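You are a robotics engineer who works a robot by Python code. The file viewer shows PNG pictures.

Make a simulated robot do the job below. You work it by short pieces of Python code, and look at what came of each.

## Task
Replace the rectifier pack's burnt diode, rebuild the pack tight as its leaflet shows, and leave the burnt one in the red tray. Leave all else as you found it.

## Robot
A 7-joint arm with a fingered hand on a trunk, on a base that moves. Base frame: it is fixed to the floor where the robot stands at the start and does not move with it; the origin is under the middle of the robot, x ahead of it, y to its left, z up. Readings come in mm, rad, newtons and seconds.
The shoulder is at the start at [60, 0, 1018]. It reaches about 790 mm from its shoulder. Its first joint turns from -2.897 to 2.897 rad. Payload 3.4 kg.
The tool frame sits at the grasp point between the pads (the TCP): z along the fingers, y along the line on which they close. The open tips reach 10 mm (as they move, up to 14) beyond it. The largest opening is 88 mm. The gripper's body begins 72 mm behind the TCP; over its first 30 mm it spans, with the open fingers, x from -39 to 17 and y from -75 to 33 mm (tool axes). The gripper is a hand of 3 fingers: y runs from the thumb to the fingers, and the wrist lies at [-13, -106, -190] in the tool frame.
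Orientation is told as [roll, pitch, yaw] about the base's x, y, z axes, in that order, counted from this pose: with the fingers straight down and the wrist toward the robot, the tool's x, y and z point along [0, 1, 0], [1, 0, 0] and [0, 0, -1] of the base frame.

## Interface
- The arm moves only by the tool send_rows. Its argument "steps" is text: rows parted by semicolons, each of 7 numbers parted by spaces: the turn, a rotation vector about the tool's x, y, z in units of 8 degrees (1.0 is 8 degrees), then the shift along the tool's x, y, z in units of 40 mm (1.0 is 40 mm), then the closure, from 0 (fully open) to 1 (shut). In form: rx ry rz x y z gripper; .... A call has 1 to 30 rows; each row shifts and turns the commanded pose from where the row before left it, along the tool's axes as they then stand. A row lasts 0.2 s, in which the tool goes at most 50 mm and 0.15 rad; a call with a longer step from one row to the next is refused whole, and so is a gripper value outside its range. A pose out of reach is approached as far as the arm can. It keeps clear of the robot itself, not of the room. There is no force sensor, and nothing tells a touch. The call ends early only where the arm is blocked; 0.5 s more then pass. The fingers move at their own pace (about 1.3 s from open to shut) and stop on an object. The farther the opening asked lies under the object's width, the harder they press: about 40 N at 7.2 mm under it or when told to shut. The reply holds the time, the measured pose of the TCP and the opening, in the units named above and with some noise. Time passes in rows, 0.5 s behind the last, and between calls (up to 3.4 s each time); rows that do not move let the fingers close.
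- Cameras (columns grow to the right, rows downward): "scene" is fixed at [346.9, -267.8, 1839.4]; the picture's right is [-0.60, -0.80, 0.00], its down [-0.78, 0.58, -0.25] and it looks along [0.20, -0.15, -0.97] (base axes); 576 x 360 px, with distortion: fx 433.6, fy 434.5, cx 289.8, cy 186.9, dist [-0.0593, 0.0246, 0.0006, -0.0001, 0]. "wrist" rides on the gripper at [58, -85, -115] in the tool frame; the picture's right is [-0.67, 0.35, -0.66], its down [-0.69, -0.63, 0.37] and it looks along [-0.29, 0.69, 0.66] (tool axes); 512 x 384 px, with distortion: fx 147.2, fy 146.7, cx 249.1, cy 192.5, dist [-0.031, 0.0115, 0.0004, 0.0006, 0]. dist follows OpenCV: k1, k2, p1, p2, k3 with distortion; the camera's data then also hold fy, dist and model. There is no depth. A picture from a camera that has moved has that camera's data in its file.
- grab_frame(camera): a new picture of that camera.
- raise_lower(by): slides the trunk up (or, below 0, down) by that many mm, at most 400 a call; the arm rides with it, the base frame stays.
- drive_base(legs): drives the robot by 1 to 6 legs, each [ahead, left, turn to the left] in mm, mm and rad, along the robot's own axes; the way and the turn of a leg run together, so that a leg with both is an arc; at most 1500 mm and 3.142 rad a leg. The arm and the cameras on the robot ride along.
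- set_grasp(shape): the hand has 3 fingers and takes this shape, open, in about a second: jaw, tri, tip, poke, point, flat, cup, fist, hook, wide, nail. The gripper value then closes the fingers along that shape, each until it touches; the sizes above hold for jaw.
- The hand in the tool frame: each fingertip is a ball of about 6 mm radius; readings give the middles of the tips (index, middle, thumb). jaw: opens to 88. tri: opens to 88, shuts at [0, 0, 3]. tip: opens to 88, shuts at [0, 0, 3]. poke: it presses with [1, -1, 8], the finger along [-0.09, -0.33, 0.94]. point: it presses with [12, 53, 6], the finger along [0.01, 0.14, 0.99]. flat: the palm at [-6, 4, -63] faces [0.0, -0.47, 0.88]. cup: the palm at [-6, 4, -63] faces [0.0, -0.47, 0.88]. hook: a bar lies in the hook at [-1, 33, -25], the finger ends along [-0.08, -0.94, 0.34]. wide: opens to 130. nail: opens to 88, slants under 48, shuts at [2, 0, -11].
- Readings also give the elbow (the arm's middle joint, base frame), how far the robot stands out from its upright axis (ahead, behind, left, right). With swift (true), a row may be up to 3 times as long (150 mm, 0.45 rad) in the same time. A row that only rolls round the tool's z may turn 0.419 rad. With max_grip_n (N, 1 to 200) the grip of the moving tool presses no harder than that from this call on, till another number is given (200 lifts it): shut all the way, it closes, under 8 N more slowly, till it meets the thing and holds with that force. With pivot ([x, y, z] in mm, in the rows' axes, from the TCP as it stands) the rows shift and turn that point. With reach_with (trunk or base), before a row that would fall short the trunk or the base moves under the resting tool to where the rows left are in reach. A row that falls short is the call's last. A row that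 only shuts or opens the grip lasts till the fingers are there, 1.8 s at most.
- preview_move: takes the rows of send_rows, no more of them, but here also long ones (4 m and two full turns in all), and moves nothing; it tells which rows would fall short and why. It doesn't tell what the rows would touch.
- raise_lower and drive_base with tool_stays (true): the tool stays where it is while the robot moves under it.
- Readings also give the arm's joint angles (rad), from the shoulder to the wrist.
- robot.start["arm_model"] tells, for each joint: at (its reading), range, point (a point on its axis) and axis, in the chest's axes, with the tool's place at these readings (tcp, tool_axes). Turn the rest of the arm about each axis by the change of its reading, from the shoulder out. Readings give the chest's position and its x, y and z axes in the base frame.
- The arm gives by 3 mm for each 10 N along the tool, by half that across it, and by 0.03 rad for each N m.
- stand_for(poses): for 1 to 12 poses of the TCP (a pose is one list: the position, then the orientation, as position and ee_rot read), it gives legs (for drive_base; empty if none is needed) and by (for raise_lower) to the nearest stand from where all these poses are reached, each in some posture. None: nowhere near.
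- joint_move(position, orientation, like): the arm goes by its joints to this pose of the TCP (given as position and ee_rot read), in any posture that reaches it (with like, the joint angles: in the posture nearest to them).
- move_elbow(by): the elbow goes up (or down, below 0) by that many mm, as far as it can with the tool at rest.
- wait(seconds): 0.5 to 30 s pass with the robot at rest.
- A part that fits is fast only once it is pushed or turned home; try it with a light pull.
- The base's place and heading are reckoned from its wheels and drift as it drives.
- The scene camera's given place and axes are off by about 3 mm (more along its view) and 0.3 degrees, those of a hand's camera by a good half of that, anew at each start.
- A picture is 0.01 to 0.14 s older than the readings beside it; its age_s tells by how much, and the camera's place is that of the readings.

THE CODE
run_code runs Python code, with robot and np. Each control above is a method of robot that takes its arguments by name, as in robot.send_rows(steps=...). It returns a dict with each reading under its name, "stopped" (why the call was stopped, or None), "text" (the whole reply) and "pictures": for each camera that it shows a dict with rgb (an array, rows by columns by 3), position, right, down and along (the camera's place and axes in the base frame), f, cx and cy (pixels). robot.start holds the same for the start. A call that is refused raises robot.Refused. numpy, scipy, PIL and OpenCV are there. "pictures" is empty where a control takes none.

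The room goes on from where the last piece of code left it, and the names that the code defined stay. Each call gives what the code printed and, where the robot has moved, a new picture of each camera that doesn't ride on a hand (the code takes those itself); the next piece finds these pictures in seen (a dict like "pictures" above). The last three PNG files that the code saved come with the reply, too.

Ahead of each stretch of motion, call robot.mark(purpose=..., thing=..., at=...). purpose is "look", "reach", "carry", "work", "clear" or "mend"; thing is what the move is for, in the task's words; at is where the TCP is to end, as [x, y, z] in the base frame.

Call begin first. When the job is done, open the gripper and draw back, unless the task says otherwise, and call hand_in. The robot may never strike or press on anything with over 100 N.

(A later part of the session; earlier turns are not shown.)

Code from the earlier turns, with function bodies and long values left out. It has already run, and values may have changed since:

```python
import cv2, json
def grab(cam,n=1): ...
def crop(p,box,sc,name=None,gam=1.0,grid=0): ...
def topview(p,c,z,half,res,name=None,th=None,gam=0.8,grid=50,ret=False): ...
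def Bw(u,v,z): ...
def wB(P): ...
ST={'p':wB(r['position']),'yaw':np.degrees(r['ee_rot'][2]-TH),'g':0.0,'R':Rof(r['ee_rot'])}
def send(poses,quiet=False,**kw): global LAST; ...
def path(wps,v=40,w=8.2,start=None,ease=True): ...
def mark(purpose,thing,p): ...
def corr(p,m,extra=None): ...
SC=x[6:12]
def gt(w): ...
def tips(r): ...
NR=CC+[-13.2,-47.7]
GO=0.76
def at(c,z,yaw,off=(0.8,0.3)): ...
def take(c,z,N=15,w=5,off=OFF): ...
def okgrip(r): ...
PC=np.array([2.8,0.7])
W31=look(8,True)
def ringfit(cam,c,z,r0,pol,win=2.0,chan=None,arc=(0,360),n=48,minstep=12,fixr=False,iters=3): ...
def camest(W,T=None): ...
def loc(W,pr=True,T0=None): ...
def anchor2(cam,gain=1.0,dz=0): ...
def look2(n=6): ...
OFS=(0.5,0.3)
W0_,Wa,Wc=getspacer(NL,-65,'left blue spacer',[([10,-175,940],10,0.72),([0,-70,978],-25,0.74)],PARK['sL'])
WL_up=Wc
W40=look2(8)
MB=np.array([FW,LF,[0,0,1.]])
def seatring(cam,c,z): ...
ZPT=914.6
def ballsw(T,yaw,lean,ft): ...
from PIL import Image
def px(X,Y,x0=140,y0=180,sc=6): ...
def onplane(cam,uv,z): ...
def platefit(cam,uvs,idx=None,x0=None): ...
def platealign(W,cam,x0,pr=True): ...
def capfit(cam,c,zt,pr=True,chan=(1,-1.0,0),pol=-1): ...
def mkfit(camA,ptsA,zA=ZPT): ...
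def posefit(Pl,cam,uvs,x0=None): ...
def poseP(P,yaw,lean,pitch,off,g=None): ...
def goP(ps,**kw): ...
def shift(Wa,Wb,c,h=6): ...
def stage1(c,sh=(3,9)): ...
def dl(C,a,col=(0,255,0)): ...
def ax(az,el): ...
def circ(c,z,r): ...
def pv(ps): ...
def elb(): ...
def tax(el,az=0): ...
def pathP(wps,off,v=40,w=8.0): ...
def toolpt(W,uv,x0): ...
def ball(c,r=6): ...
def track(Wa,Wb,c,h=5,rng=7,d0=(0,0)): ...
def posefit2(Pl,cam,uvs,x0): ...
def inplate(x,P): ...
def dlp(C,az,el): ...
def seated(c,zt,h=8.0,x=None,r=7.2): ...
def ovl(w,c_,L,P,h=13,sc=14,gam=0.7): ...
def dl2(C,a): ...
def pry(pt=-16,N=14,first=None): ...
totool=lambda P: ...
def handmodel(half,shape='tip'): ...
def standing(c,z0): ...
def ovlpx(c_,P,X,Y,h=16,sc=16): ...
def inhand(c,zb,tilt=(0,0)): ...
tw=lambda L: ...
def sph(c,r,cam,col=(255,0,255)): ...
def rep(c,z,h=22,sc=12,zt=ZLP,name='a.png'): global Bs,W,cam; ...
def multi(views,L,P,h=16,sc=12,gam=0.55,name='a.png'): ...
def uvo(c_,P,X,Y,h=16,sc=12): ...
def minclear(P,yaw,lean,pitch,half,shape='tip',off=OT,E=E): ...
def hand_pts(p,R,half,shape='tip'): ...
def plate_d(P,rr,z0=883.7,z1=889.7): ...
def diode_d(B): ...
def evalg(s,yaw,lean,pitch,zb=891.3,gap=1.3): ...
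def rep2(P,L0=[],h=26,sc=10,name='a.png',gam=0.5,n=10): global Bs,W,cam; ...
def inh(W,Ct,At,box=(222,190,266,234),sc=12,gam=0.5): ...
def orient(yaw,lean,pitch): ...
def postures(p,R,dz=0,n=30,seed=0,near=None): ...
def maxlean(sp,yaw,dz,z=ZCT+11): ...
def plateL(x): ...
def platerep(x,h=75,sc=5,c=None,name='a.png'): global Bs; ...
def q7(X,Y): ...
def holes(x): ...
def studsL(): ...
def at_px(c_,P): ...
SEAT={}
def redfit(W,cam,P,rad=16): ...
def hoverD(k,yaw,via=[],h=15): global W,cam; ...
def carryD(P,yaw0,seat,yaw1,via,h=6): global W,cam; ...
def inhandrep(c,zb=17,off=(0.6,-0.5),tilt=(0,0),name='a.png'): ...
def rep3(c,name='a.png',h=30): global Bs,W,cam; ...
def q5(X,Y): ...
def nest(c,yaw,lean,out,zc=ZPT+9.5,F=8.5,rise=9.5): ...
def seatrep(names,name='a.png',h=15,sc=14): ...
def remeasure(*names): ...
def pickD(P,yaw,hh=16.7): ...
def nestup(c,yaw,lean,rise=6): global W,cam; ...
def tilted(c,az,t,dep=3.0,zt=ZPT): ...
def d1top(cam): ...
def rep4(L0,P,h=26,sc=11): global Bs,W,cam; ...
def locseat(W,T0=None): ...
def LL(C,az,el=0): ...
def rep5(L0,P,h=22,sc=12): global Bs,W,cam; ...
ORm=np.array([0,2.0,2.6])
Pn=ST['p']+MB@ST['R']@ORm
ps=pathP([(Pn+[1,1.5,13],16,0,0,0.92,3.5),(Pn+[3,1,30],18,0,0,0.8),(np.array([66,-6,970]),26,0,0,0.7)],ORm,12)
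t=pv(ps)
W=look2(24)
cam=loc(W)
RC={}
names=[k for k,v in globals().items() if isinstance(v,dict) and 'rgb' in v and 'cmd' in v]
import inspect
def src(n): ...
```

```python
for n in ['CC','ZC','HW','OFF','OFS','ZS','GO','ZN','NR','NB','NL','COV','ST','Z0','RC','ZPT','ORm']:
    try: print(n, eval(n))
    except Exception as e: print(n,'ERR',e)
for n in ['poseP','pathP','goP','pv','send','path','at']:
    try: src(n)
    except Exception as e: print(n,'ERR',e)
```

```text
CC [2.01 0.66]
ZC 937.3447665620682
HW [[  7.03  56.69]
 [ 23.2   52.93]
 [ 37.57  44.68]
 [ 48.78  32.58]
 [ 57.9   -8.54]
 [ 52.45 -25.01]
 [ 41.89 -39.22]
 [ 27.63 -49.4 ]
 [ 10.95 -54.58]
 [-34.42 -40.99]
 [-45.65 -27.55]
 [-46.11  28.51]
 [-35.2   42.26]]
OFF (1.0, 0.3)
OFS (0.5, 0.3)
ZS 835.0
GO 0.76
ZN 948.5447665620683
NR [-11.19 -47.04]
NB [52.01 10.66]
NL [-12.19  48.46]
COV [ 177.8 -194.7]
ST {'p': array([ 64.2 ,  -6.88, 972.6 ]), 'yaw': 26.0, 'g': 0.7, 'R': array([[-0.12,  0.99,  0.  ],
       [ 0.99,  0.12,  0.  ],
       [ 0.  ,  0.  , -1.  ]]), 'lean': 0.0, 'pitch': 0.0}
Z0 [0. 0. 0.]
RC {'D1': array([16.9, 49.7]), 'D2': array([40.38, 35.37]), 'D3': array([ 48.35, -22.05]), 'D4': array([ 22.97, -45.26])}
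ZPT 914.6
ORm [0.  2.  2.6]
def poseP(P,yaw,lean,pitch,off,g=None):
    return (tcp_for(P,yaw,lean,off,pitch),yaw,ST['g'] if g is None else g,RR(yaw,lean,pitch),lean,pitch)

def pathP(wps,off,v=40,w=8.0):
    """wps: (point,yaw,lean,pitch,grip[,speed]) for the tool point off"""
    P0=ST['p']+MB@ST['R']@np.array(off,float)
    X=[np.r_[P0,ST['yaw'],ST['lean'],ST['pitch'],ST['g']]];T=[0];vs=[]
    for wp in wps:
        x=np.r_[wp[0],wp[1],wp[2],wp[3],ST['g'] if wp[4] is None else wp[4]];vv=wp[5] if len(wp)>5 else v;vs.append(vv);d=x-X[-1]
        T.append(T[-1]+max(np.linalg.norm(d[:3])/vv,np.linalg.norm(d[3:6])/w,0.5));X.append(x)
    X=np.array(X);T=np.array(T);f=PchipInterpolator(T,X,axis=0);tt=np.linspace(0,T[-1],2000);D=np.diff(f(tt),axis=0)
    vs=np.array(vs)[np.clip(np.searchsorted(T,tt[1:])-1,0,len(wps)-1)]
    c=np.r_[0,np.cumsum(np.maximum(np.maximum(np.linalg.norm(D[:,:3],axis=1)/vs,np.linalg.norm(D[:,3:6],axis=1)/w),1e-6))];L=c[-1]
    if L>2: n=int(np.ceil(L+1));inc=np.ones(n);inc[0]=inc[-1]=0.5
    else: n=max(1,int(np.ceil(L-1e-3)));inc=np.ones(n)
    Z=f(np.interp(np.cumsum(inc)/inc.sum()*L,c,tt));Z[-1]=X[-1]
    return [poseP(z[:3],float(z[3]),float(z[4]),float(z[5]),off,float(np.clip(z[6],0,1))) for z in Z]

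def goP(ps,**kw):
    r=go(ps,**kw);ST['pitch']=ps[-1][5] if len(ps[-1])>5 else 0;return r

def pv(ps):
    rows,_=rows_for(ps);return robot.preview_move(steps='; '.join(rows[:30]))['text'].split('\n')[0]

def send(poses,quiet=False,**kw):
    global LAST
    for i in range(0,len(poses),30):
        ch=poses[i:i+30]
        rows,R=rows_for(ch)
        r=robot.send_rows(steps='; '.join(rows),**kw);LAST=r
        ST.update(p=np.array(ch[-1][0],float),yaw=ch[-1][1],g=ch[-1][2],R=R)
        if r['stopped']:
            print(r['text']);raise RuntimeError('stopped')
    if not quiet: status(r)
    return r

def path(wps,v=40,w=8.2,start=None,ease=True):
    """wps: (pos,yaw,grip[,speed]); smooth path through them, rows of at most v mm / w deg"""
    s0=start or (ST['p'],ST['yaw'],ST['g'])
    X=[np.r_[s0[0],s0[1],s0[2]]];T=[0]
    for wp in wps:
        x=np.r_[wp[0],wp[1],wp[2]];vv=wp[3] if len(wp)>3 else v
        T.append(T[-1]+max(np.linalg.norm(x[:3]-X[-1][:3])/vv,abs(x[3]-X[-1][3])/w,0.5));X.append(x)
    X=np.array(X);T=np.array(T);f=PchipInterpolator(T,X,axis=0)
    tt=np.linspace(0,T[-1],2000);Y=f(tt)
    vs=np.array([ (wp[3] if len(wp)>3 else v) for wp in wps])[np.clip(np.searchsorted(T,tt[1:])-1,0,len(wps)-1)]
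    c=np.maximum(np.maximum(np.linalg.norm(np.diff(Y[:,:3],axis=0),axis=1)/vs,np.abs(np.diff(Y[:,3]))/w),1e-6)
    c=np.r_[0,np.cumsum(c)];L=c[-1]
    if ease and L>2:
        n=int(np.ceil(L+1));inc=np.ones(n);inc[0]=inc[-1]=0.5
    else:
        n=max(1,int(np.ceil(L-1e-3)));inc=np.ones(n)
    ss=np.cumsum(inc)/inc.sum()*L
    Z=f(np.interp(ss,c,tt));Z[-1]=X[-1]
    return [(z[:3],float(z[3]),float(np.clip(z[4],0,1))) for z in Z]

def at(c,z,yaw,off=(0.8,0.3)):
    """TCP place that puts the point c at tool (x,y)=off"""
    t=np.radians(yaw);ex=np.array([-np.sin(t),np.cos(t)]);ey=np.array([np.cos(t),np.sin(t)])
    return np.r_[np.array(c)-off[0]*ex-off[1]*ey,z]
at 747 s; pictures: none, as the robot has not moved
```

```python
for n in ['take','letgo','setdown','getspacer','spin','swing','unstroke','intool','tips','samp','est','look','camat','tool_of']:
    try: src(n)
    except Exception as e: print(n,'ERR',e)
```

```text
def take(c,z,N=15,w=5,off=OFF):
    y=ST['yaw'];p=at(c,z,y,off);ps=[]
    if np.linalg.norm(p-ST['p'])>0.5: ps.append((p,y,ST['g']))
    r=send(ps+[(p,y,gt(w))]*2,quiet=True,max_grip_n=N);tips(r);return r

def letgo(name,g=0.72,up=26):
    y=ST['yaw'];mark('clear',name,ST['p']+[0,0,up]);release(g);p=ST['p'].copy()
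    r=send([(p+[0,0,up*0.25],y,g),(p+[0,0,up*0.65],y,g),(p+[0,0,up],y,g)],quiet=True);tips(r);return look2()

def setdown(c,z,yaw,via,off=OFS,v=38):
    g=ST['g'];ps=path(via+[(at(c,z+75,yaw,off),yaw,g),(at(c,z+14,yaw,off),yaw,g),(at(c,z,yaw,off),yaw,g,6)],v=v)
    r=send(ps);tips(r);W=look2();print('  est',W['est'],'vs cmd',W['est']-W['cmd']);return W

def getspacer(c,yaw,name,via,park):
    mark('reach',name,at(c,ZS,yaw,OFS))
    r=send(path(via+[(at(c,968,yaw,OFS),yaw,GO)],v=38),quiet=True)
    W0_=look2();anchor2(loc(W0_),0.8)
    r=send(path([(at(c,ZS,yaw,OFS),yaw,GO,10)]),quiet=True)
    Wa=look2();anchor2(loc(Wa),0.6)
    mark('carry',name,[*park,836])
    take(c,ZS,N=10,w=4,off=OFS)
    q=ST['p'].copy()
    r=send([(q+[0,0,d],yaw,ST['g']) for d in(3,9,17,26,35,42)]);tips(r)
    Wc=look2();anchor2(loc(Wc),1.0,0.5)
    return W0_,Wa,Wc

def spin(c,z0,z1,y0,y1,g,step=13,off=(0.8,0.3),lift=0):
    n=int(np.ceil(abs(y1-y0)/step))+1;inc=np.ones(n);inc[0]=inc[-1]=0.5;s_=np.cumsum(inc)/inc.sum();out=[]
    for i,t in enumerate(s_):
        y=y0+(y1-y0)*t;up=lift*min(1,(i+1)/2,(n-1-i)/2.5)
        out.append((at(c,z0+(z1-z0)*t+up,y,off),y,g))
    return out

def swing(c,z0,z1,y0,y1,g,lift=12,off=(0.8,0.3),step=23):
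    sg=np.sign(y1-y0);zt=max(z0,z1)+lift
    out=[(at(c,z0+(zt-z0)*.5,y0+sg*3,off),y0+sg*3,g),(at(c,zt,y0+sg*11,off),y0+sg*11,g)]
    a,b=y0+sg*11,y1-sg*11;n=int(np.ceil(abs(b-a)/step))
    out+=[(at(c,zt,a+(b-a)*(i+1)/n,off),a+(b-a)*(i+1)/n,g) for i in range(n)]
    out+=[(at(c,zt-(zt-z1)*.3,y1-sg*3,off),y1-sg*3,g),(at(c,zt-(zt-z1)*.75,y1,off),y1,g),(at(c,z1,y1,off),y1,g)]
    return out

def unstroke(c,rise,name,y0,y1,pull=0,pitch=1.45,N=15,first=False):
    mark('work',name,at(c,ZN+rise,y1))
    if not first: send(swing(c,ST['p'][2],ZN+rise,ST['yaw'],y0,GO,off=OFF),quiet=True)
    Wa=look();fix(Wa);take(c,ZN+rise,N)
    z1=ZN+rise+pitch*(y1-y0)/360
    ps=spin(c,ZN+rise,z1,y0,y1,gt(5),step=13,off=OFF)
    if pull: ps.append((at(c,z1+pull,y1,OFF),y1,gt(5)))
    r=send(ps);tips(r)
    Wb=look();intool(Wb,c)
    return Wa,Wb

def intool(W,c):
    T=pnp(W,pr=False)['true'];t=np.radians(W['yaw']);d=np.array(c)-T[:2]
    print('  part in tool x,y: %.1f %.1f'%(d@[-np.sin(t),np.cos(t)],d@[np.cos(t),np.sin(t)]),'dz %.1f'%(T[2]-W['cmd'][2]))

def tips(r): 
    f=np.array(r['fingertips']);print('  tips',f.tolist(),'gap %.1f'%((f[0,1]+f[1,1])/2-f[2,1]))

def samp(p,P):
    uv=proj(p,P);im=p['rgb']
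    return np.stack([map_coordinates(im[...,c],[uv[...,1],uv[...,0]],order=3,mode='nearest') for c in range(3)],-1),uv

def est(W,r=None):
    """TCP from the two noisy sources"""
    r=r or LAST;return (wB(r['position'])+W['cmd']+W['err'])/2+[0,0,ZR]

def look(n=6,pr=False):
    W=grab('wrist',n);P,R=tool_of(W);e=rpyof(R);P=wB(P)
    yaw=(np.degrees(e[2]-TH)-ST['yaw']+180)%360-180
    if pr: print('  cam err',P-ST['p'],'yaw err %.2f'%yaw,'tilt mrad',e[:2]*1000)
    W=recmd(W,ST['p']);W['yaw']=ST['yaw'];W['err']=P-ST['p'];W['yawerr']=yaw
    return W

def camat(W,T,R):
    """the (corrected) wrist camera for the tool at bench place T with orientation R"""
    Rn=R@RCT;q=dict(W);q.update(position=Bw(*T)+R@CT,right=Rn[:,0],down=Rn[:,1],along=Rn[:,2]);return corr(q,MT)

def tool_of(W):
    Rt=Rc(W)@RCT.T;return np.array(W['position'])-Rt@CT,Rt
at 747 s; pictures: none, as the robot has not moved
```

```python
ZSS=932.5
Wn=look2(8);camn=loc(Wn)
Image.fromarray(np.clip(cv2.resize(Wn['rgb'].astype(np.float32),None,fx=2.4,fy=2.4,interpolation=cv2.INTER_CUBIC),0,255).astype(np.uint8)).save('a.png')
for n in ['W30','W31','W0_','WL_up','W40','W61','Wh','Wk','Wk3','Wk4']:
    try:
        w=eval(n);print(n,w.get('cmd'),w.get('yaw'),w.get('est'))
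    except Exception as e: print(n,'ERR',e)
src('seated');src('plateL');src('rep3');src('seatrep');src('studsL');src('overlay_lines')
```

```text
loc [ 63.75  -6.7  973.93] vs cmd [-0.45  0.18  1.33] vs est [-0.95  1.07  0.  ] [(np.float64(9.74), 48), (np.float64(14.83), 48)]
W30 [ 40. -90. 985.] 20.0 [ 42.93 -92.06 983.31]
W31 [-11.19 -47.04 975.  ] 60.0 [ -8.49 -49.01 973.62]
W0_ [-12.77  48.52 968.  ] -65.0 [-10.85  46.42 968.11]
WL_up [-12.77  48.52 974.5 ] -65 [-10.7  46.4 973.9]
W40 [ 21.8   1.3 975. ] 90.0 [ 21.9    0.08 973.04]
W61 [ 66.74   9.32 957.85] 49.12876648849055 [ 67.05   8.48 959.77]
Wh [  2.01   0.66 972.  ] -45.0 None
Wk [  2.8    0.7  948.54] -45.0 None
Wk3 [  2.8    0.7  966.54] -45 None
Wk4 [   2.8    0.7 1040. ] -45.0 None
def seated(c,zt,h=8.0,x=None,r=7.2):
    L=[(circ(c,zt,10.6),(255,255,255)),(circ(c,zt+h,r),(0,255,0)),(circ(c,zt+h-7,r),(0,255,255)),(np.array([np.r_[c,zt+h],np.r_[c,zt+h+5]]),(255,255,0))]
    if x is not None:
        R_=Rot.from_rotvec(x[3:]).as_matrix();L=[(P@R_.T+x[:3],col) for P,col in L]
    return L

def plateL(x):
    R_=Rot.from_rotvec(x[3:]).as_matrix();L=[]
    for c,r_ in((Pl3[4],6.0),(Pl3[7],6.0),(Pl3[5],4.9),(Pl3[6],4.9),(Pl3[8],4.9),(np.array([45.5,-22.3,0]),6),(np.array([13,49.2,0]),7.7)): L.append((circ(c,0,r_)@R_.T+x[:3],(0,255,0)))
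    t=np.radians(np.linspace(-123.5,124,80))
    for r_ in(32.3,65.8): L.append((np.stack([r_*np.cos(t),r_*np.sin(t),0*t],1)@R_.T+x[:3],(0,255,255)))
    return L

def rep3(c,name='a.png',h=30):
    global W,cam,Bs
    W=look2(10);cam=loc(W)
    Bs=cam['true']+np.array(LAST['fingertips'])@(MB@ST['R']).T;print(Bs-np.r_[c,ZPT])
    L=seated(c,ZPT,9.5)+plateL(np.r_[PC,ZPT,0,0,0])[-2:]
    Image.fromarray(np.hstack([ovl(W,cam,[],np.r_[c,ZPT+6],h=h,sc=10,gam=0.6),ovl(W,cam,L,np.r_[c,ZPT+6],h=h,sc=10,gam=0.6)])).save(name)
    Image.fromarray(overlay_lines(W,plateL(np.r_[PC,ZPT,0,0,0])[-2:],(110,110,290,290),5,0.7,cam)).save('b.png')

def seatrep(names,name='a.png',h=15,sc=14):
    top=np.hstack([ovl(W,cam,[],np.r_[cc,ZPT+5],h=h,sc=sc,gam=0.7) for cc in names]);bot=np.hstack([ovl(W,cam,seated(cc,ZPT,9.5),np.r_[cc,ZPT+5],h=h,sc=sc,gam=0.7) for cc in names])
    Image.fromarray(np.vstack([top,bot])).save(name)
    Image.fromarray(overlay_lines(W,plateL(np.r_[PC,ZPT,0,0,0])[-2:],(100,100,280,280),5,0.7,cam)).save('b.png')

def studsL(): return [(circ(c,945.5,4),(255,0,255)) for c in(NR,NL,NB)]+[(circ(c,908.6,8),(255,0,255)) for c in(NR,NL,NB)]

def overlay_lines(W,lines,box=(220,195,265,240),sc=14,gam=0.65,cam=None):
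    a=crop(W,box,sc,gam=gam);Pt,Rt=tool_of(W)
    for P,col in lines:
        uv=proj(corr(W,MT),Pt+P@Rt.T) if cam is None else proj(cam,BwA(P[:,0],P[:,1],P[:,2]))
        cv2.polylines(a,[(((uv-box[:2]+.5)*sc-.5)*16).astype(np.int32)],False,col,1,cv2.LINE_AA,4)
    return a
at 747 s; pictures: a.png
```

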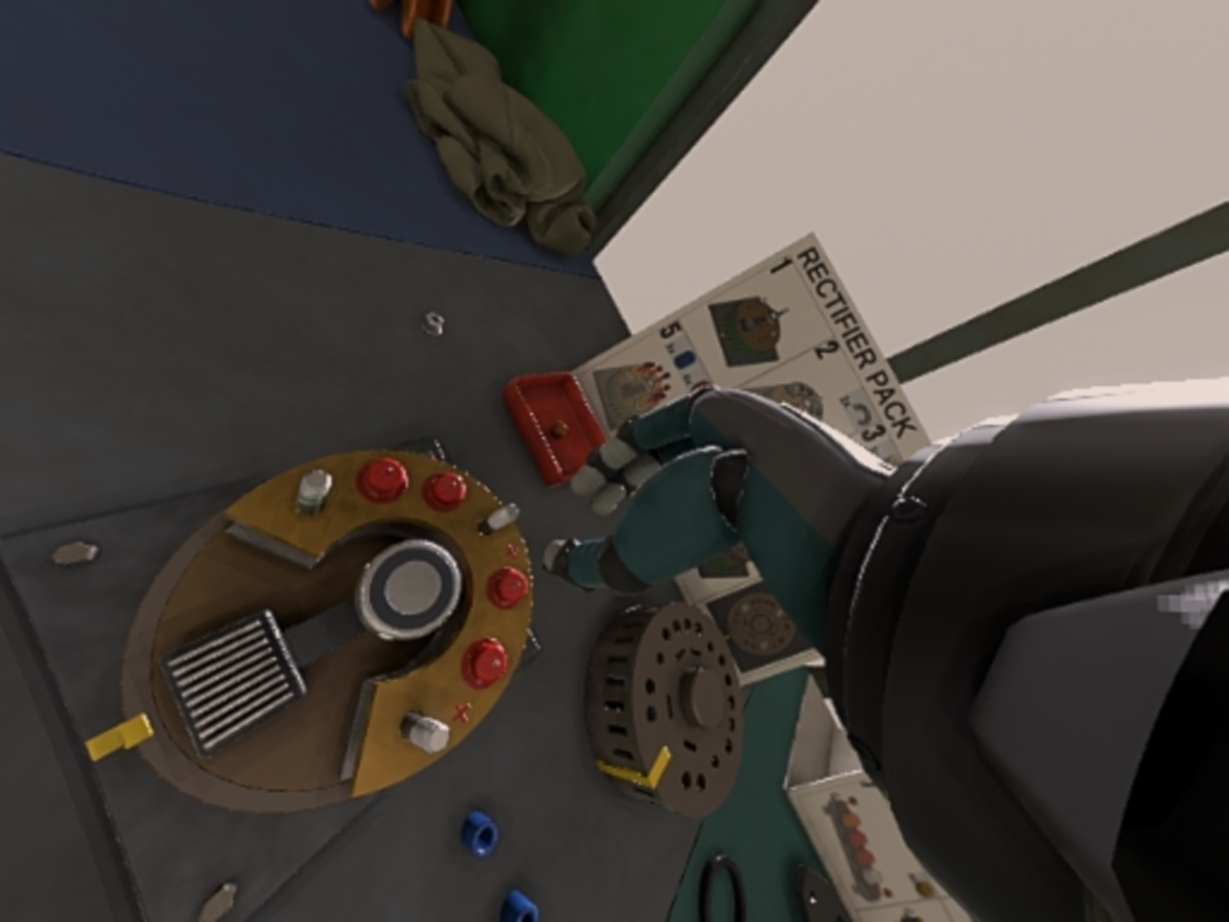

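```python
views=[(Wn,camn)]
for w in (W31,W0_,WL_up,W40):
    views.append((w,loc(w)))
Lx=seated(RC['D1'],ZPT,9.5)
multi(views,Lx,np.r_[RC['D1'],ZPT+5],h=12,sc=13,gam=0.7)
top=np.hstack([ovl(Wn,camn,[],np.r_[RC[k],ZPT+5],h=14,sc=14,gam=0.7) for k in RC]);bot=np.hstack([ovl(Wn,camn,seated(RC[k],ZPT,9.5),np.r_[RC[k],ZPT+5],h=14,sc=14,gam=0.7) for k in RC])
Image.fromarray(np.vstack([top,bot])).save('b.png')
print(wB(camn['position']))
for w,c_ in views: print(wB(c_['position']))
```

```text
loc [ -8.64 -48.11 973.62] vs cmd [ 2.56 -1.07 -1.38] vs est [-0.14  0.91  0.  ] [(np.float64(9.89), 48), (np.float64(14.45), 41)]
  loc [-12.76  46.97 968.11] vs cmd [ 0.01 -1.55  0.11] vs est [-1.9   0.55  0.  ] [(np.float64(9.28), 21), (np.float64(14.6), 23)]
  loc [-11.75  46.91 973.9 ] vs cmd [ 1.02 -1.61 -0.6 ] vs est [-1.06  0.5   0.  ] [(np.float64(8.94), 24), (np.float64(13.61), 26)]
  loc [ 22.12   1.37 973.04] vs cmd [ 0.32  0.07 -1.96] vs est [0.22 1.29 0.  ] [(np.float64(9.66), 48), (np.float64(14.7), 48)]
[ -40.62    4.47 1089.26]
[ -40.62    4.47 1089.26]
[-102.1   -97.24 1088.37]
[   0.31  150.84 1083.69]
[   1.43  151.06 1089.2 ]
[ -34.01  -87.19 1088.46]
at 747 s; pictures: a.png, b.png
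```

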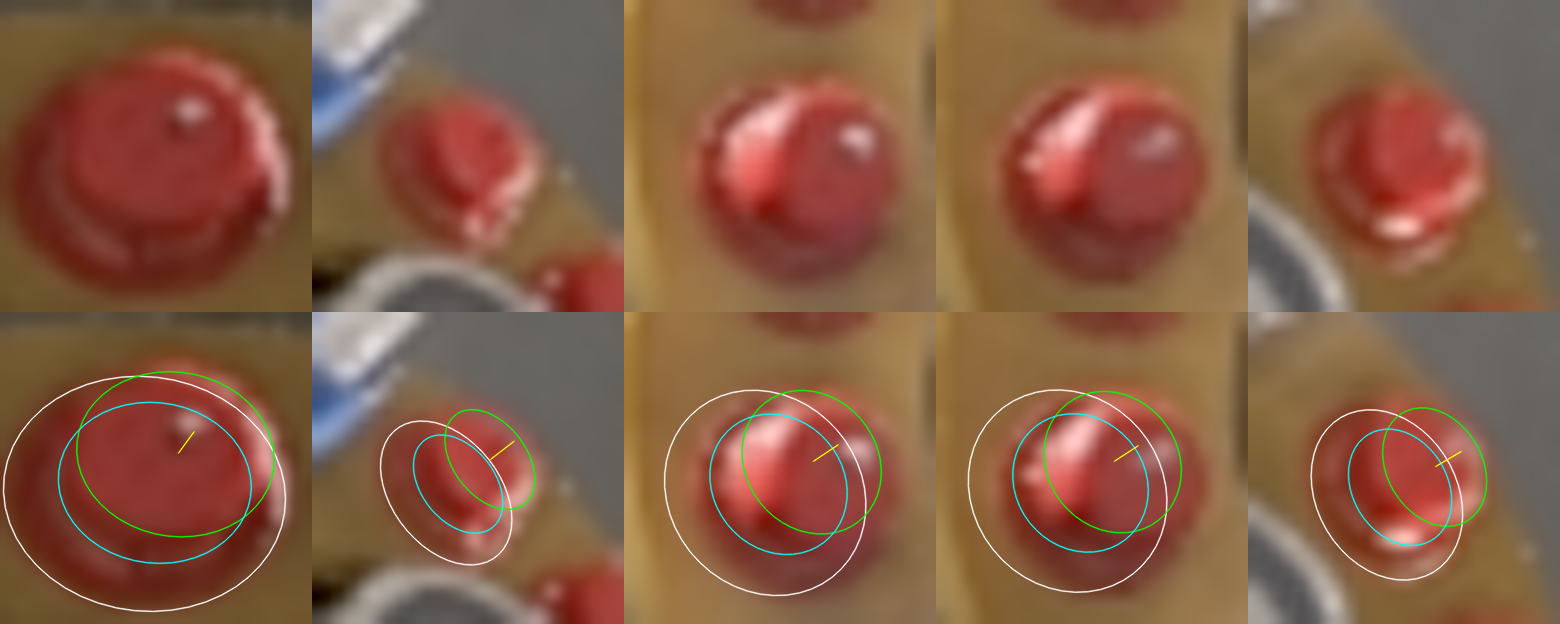

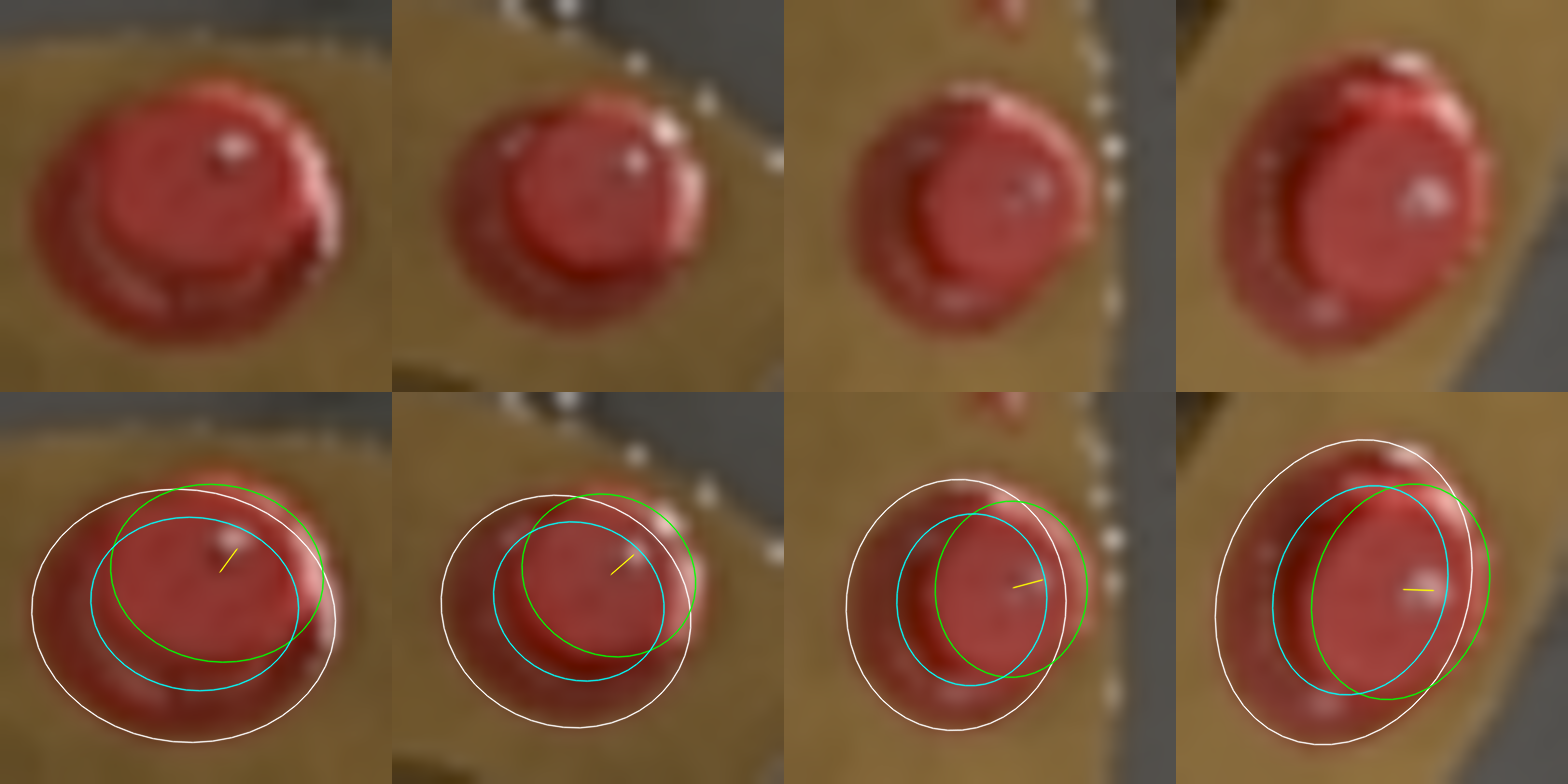

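```python
Sx=grab('scene',8)
SPP=[np.array([11,-150.5]),np.array([11,-202.]),np.array([12.8,-253.])]
a=topview(corr(Sx,SC),Bw(60,-150,0),839,170,0.35,grid=50);Image.fromarray(a).save('a.png')
b=topview(camn,Bw(11,-150.5,0),839,20,0.06,grid=5);Image.fromarray(b).save('b.png')
for pol,r0,ch in((1,4.6,(0,0,1)),(-1,8,(-1,0,1))):
    print(ringfit(camn,SPP[0],839,r0,pol,2.0,chan=ch,minstep=8))
anchor2(camn,1.0)
ps=path([((50,-60,975),29,GO),(at(SPP[0],900,35,OFS),35,GO),(at(SPP[0],872,35,OFS),35,GO,20)],v=38)
print(len(ps),pv(ps))
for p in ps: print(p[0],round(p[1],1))
src('clear');src('env_now')
```

```text
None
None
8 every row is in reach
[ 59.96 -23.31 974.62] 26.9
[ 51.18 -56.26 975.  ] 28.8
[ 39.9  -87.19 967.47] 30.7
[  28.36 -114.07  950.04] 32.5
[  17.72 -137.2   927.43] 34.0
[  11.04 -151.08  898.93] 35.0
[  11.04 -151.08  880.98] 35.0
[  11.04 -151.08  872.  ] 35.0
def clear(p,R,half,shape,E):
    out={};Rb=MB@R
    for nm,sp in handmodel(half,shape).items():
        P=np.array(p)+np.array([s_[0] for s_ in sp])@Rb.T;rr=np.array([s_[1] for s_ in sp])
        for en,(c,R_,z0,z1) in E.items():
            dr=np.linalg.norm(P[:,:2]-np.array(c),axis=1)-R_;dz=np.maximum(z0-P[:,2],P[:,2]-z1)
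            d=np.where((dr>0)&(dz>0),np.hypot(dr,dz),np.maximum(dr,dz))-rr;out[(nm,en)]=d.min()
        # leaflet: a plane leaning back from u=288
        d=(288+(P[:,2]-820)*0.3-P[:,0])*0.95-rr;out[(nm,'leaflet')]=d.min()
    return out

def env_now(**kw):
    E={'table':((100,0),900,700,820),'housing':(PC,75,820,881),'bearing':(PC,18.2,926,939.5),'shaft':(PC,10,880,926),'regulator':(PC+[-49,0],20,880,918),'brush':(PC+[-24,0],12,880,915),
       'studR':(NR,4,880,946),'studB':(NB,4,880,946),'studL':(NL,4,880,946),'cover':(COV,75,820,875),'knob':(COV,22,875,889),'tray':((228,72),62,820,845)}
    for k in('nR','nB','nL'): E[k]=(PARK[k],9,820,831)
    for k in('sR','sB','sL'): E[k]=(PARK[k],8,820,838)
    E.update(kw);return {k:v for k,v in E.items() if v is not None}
at 747 s; pictures: scene, a.png, b.png
```

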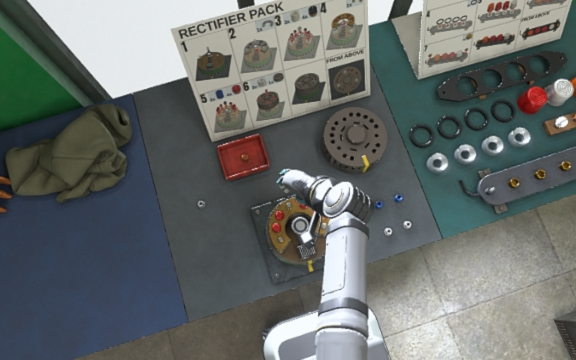

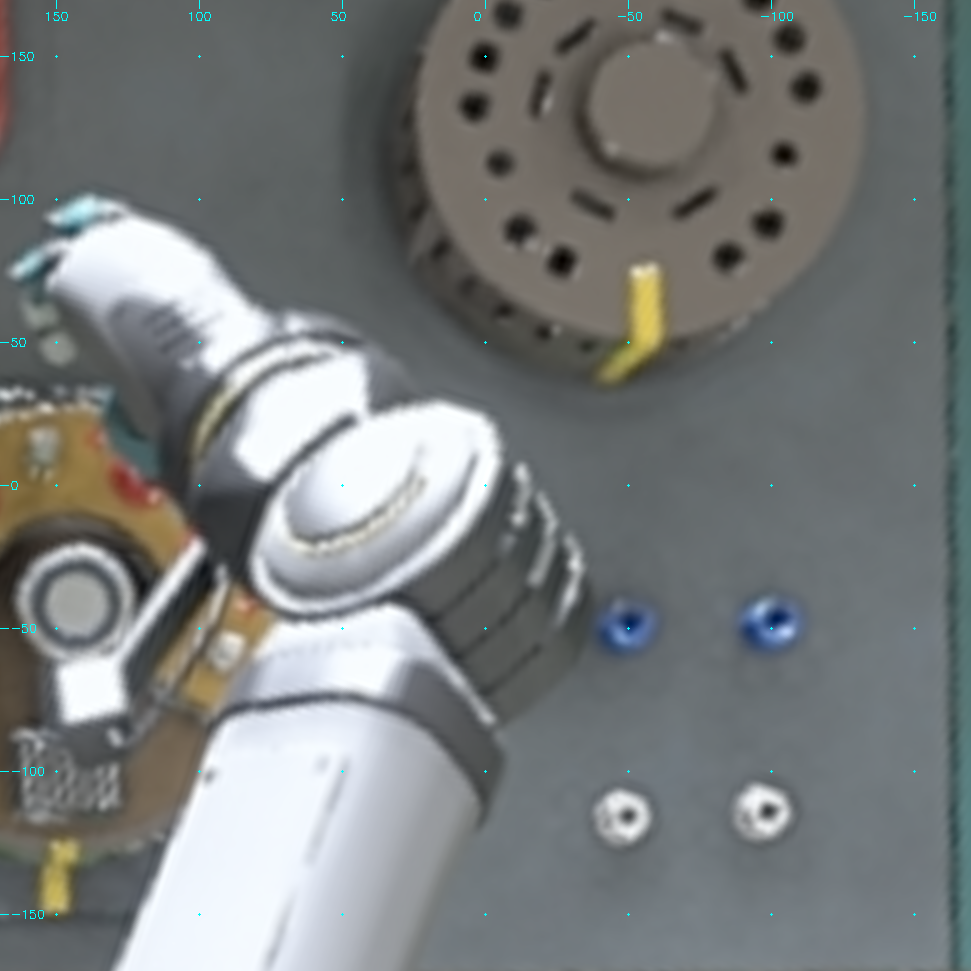

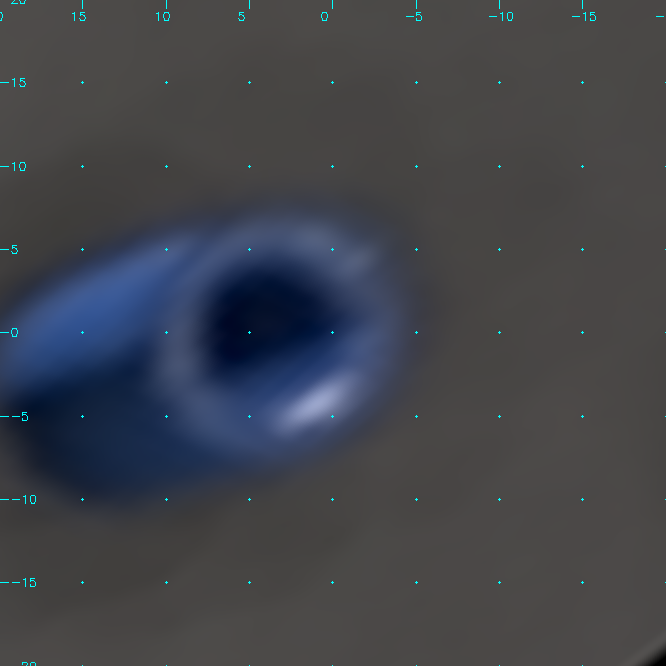

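```python
s1=np.array([11,-149.5])
mark('reach','blue spacer',at(s1,835.3,35,OFS))
ps=path([((50,-60,975),29,0.7),(at(s1,900,35,OFS),35,0.7),(at(s1,862,35,OFS),35,0.7,20)],v=38)
assert pv(ps).startswith('every')
r=send(ps);print('short' in r['text'])
Ws1=look2(8);cs1=camest(Ws1);print(Ws1['est'],Ws1['cmd'])
b=topview(cs1,Bw(s1[0],s1[1],0),838.5,20,0.06,grid=5);Image.fromarray(np.hstack([b,crop(Ws1,(170,150,337,317),4,gam=0.7)[:b.shape[0]]])).save('b.png')
for pol,r0,ch in((1,4.6,(0,0,1)),(-1,8,(-1,0,1))):
    print(ringfit(cs1,s1,838.5,r0,pol,2.0,chan=ch,minstep=6))
```

```text
t 749.3 TCP [  10.68 -151.94  860.8 ] cmd [  11.04 -150.08  862.  ] yaw 35.0 cmd 35.0 tilt [0.004, 0.002] w 25.8 q [2.827, -0.799, 1.983, 1.915, 1.51, 1.304, -2.094] trunk [-490.0, 100.0] 
False
[  10.07 -151.53  860.82] [  11.04 -150.08  862.  ]
(array([  10.54, -149.29]), np.float64(4.3877020409101055), np.float64(0.09778039020560181), 44)
(array([  10.06, -149.18]), np.float64(7.225263852332251), np.float64(0.09447556953841385), 41)
at 749 s; pictures: scene, b.png
```

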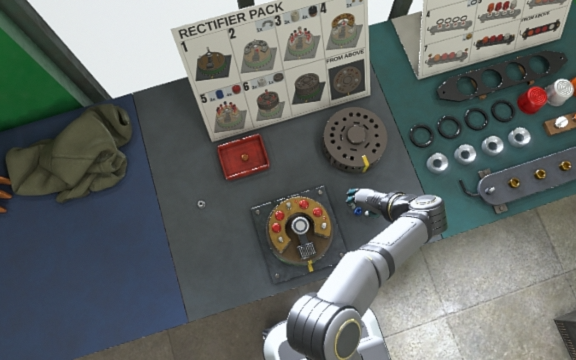

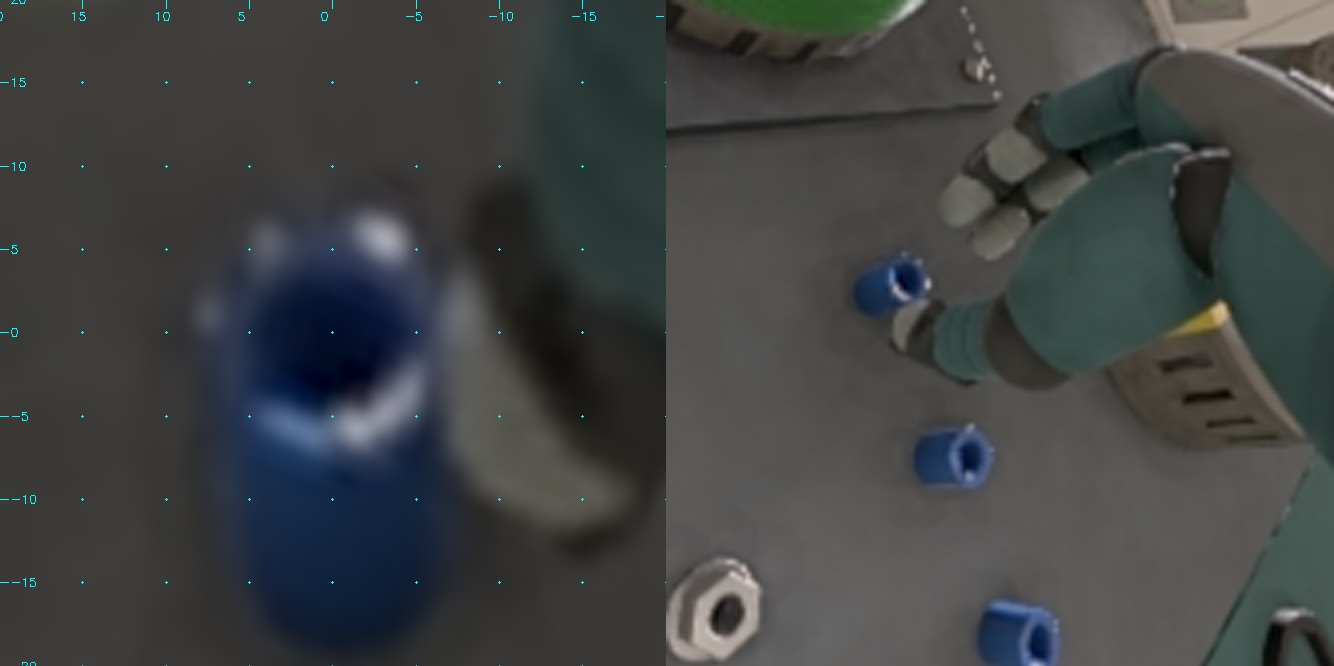

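```python
ST['p']=Ws1['est'].copy();s1=np.array([10.5,-149.3])
for k,p in (('s2',SPP[1]),('s3',SPP[2])):
    print(k,ringfit(cs1,p+[0,1],838.5,4.4,1,2.0,chan=(0,0,1),minstep=6))
ys=30
ps=path([(at(s1,836,ys,OFS),ys,0.7,10)])
print(pv(ps));assert pv(ps).startswith('every')
r=send(ps);assert 'short' not in r['text']
mark('carry','blue spacer',at(NR,931.5,35,OFS))
r=take(s1,836,N=10,w=4,off=OFS);print(okgrip(r),r['opening'] if 'opening' in r else r.keys())
Wg=look2(6);print(Wg['est'],Wg['cmd'])
crop(Wg,(170,150,337,317),5,'b.png',gam=0.7)
```

```text
s2 (array([  10.65, -200.9 ]), np.float64(3.9721468123852888), np.float64(0.08882675971369935), 48)
s3 (array([  11.55, -251.33]), np.float64(4.0161070368481795), np.float64(0.10239157684797173), 48)
every row is in reach
t 750.4 TCP [  12.17 -149.52  836.4 ] cmd [  10.49 -149.88  836.  ] yaw 30.0 cmd 30.0 tilt [0.005, 0.001] w 25.8 q [2.796, -0.873, 1.979, 1.965, 1.63, 1.269, -2.093] trunk [-490.0, 100.0] 
  tips [[6.9, 10.5, 3.5], [-7.0, 11.4, 3.3], [0.6, -10.2, 2.1]] gap 21.1
True dict_keys(['stopped', 'text', 't', 'position', 'ee_rot', 'width', 'shape', 'fingertips', 'joint angles', 'elbow', "joints allow a turn about the tool's z of", 'trunk travel left (down, up)', 'robot x, y, heading', 'stands out', 'chest position', 'chest axes', 'pictures'])
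[  11.93 -148.99  837.21] [  10.49 -149.88  836.  ]
at 752 s; pictures: scene, b.png
```

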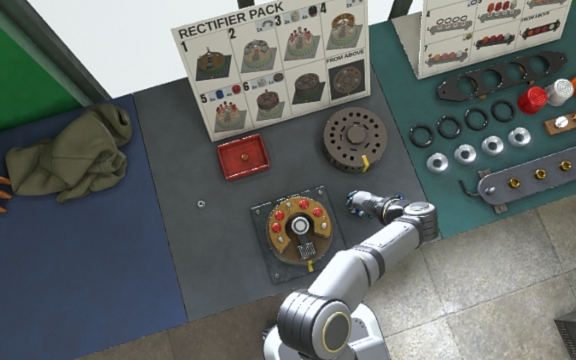

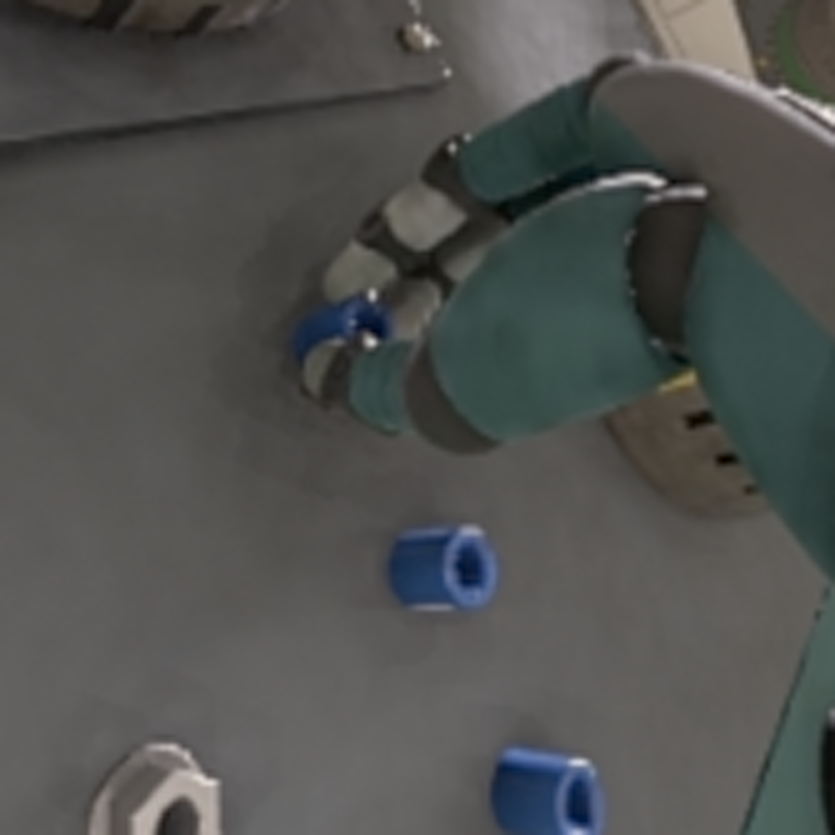

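```python
g=ST['g'];p0=ST['p'].copy()
OS1=(0.4,1.2)
ps=path([(p0+[0,0,25],30,g),(np.r_[4,-128,935],31,g),(np.r_[-6,-80,974],33,g),(at(NR,968,35,OS1),35,g,20)],v=38)
assert pv(ps).startswith('every')
r=send(ps);tips(r);assert 'short' not in r['text']
Wa=look2(10);ca=loc(Wa)
def toolL(cam,items):
    """items in the tool frame -> bench lines"""
    return [(cam['true']+P@(MB@ST['R']).T,col) for P,col in items]
def spacerT(o,zt=-1.0,h=18.5,ro=7.2,ri=4.4):
    return [(circ(o,zt,ro),(255,255,0)),(circ(o,zt,ri),(255,255,0)),(circ(o,zt+h,ro),(0,255,0))]
def showhand(W,cam,items,extra,P,h=26,sc=14,name='a.png'):
    Image.fromarray(np.hstack([ovl(W,cam,[],P,h=h,sc=sc,gam=0.6),ovl(W,cam,toolL(cam,items)+extra,P,h=h,sc=sc,gam=0.6)])).save(name)
showhand(Wa,ca,spacerT(OS1),studsL()[:3],np.r_[NR,950])
multi([(Wa,ca),(W31,loc(W31)),(W40,loc(W40))],seated(RC['D1'],ZPT,9.5),np.r_[RC['D1'],ZPT+5],h=12,sc=16,gam=0.7,name='b.png')
```

```text
t 754.1 TCP [-11.94 -48.13 968.7 ] cmd [-11.94 -48.06 968.  ] yaw 34.9 cmd 35.0 tilt [0.005, 0.0] w 9.6 q [2.075, -0.66, 1.386, 2.1, 1.353, 1.337, -1.761] trunk [-490.0, 100.0] 
  tips [[6.9, 10.5, 3.5], [-8.0, 9.5, 3.9], [-0.2, -9.2, 1.9]] gap 19.2
  loc [-12.03 -47.4  969.31] vs cmd [-0.08  0.66  1.31] vs est [ 0.24 -0.03  0.  ] [(np.float64(9.85), 48), (np.float64(14.38), 48)]
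  loc [ -8.64 -48.11 973.62] vs cmd [ 2.56 -1.07 -1.38] vs est [-0.14  0.91  0.  ] [(np.float64(9.89), 48), (np.float64(14.45), 41)]
  loc [ 22.12   1.37 973.04] vs cmd [ 0.32  0.07 -1.96] vs est [0.22 1.29 0.  ] [(np.float64(9.66), 48), (np.float64(14.7), 48)]
at 754 s; pictures: scene, a.png, b.png
```

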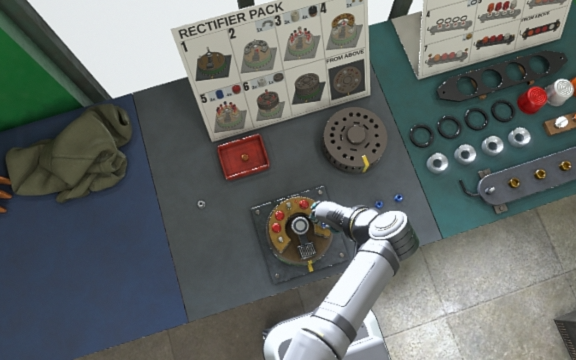

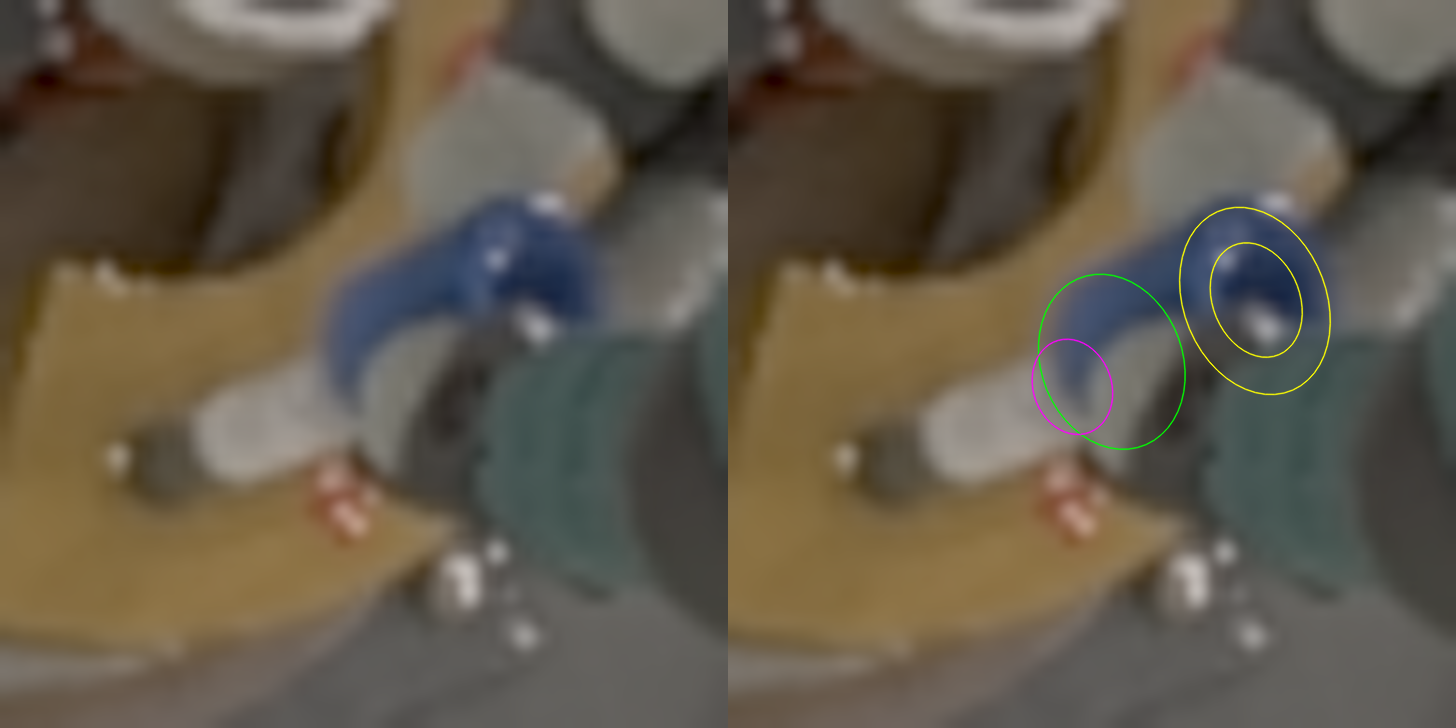

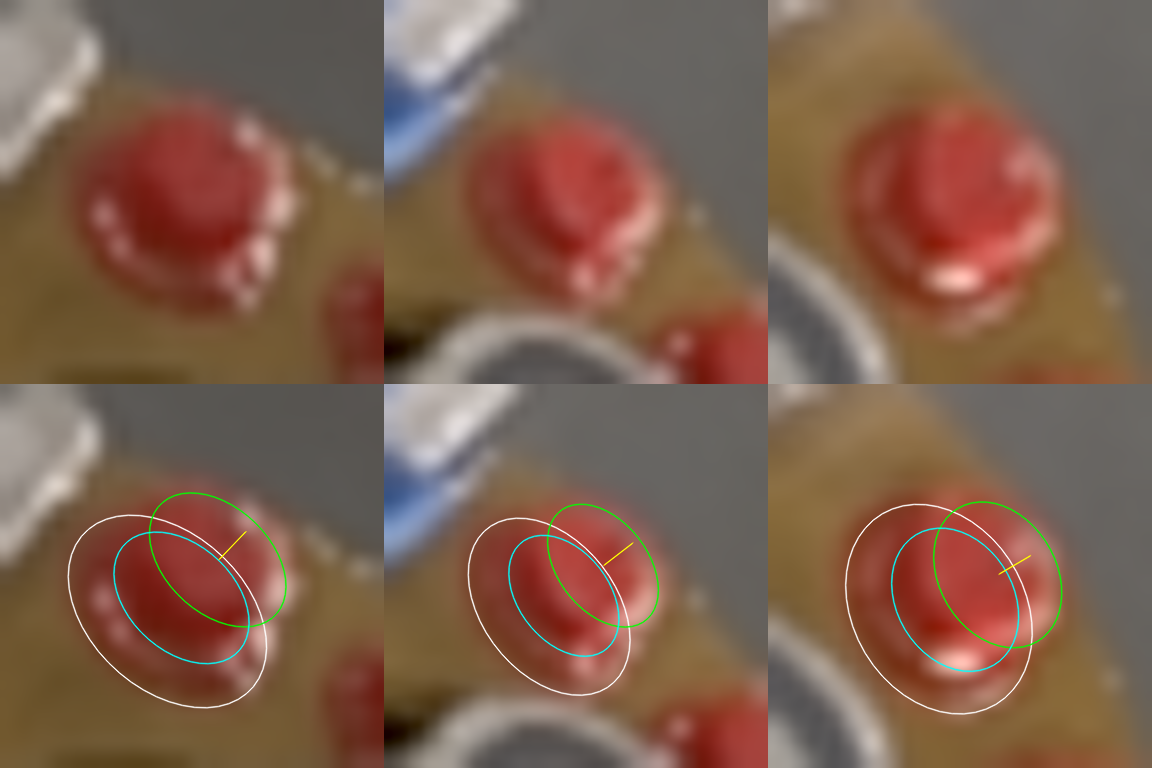

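```python
anchor2(ca,1.0,-0.3)
g=ST['g']
ps=[(at(NR,z,35,OS1),35,g) for z in (966,963.5,961.5,959.5,957,954)]
r=send(ps);tips(r)
Wb=look2(10);cb=loc(Wb)
showhand(Wb,cb,spacerT(OS1,-1.5,18),studsL()[:3],np.r_[NR,940])
```

```text
t 755.6 TCP [-11.83 -49.36 953.9 ] cmd [-11.94 -48.06 954.  ] yaw 34.9 cmd 35.0 tilt [0.007, 0.001] w 9.5 q [2.105, -0.656, 1.44, 2.122, 1.374, 1.304, -1.796] trunk [-490.0, 100.0] 
  tips [[7.2, 10.2, 3.0], [-8.0, 9.5, 3.9], [-0.2, -9.2, 1.9]] gap 19.0
  loc [-12.01 -48.2  954.15] vs cmd [-0.06 -0.15  0.15] vs est [-0.6   0.97  0.  ] [(np.float64(9.94), 48), (np.float64(14.32), 48)]
at 756 s; pictures: scene, a.png
```

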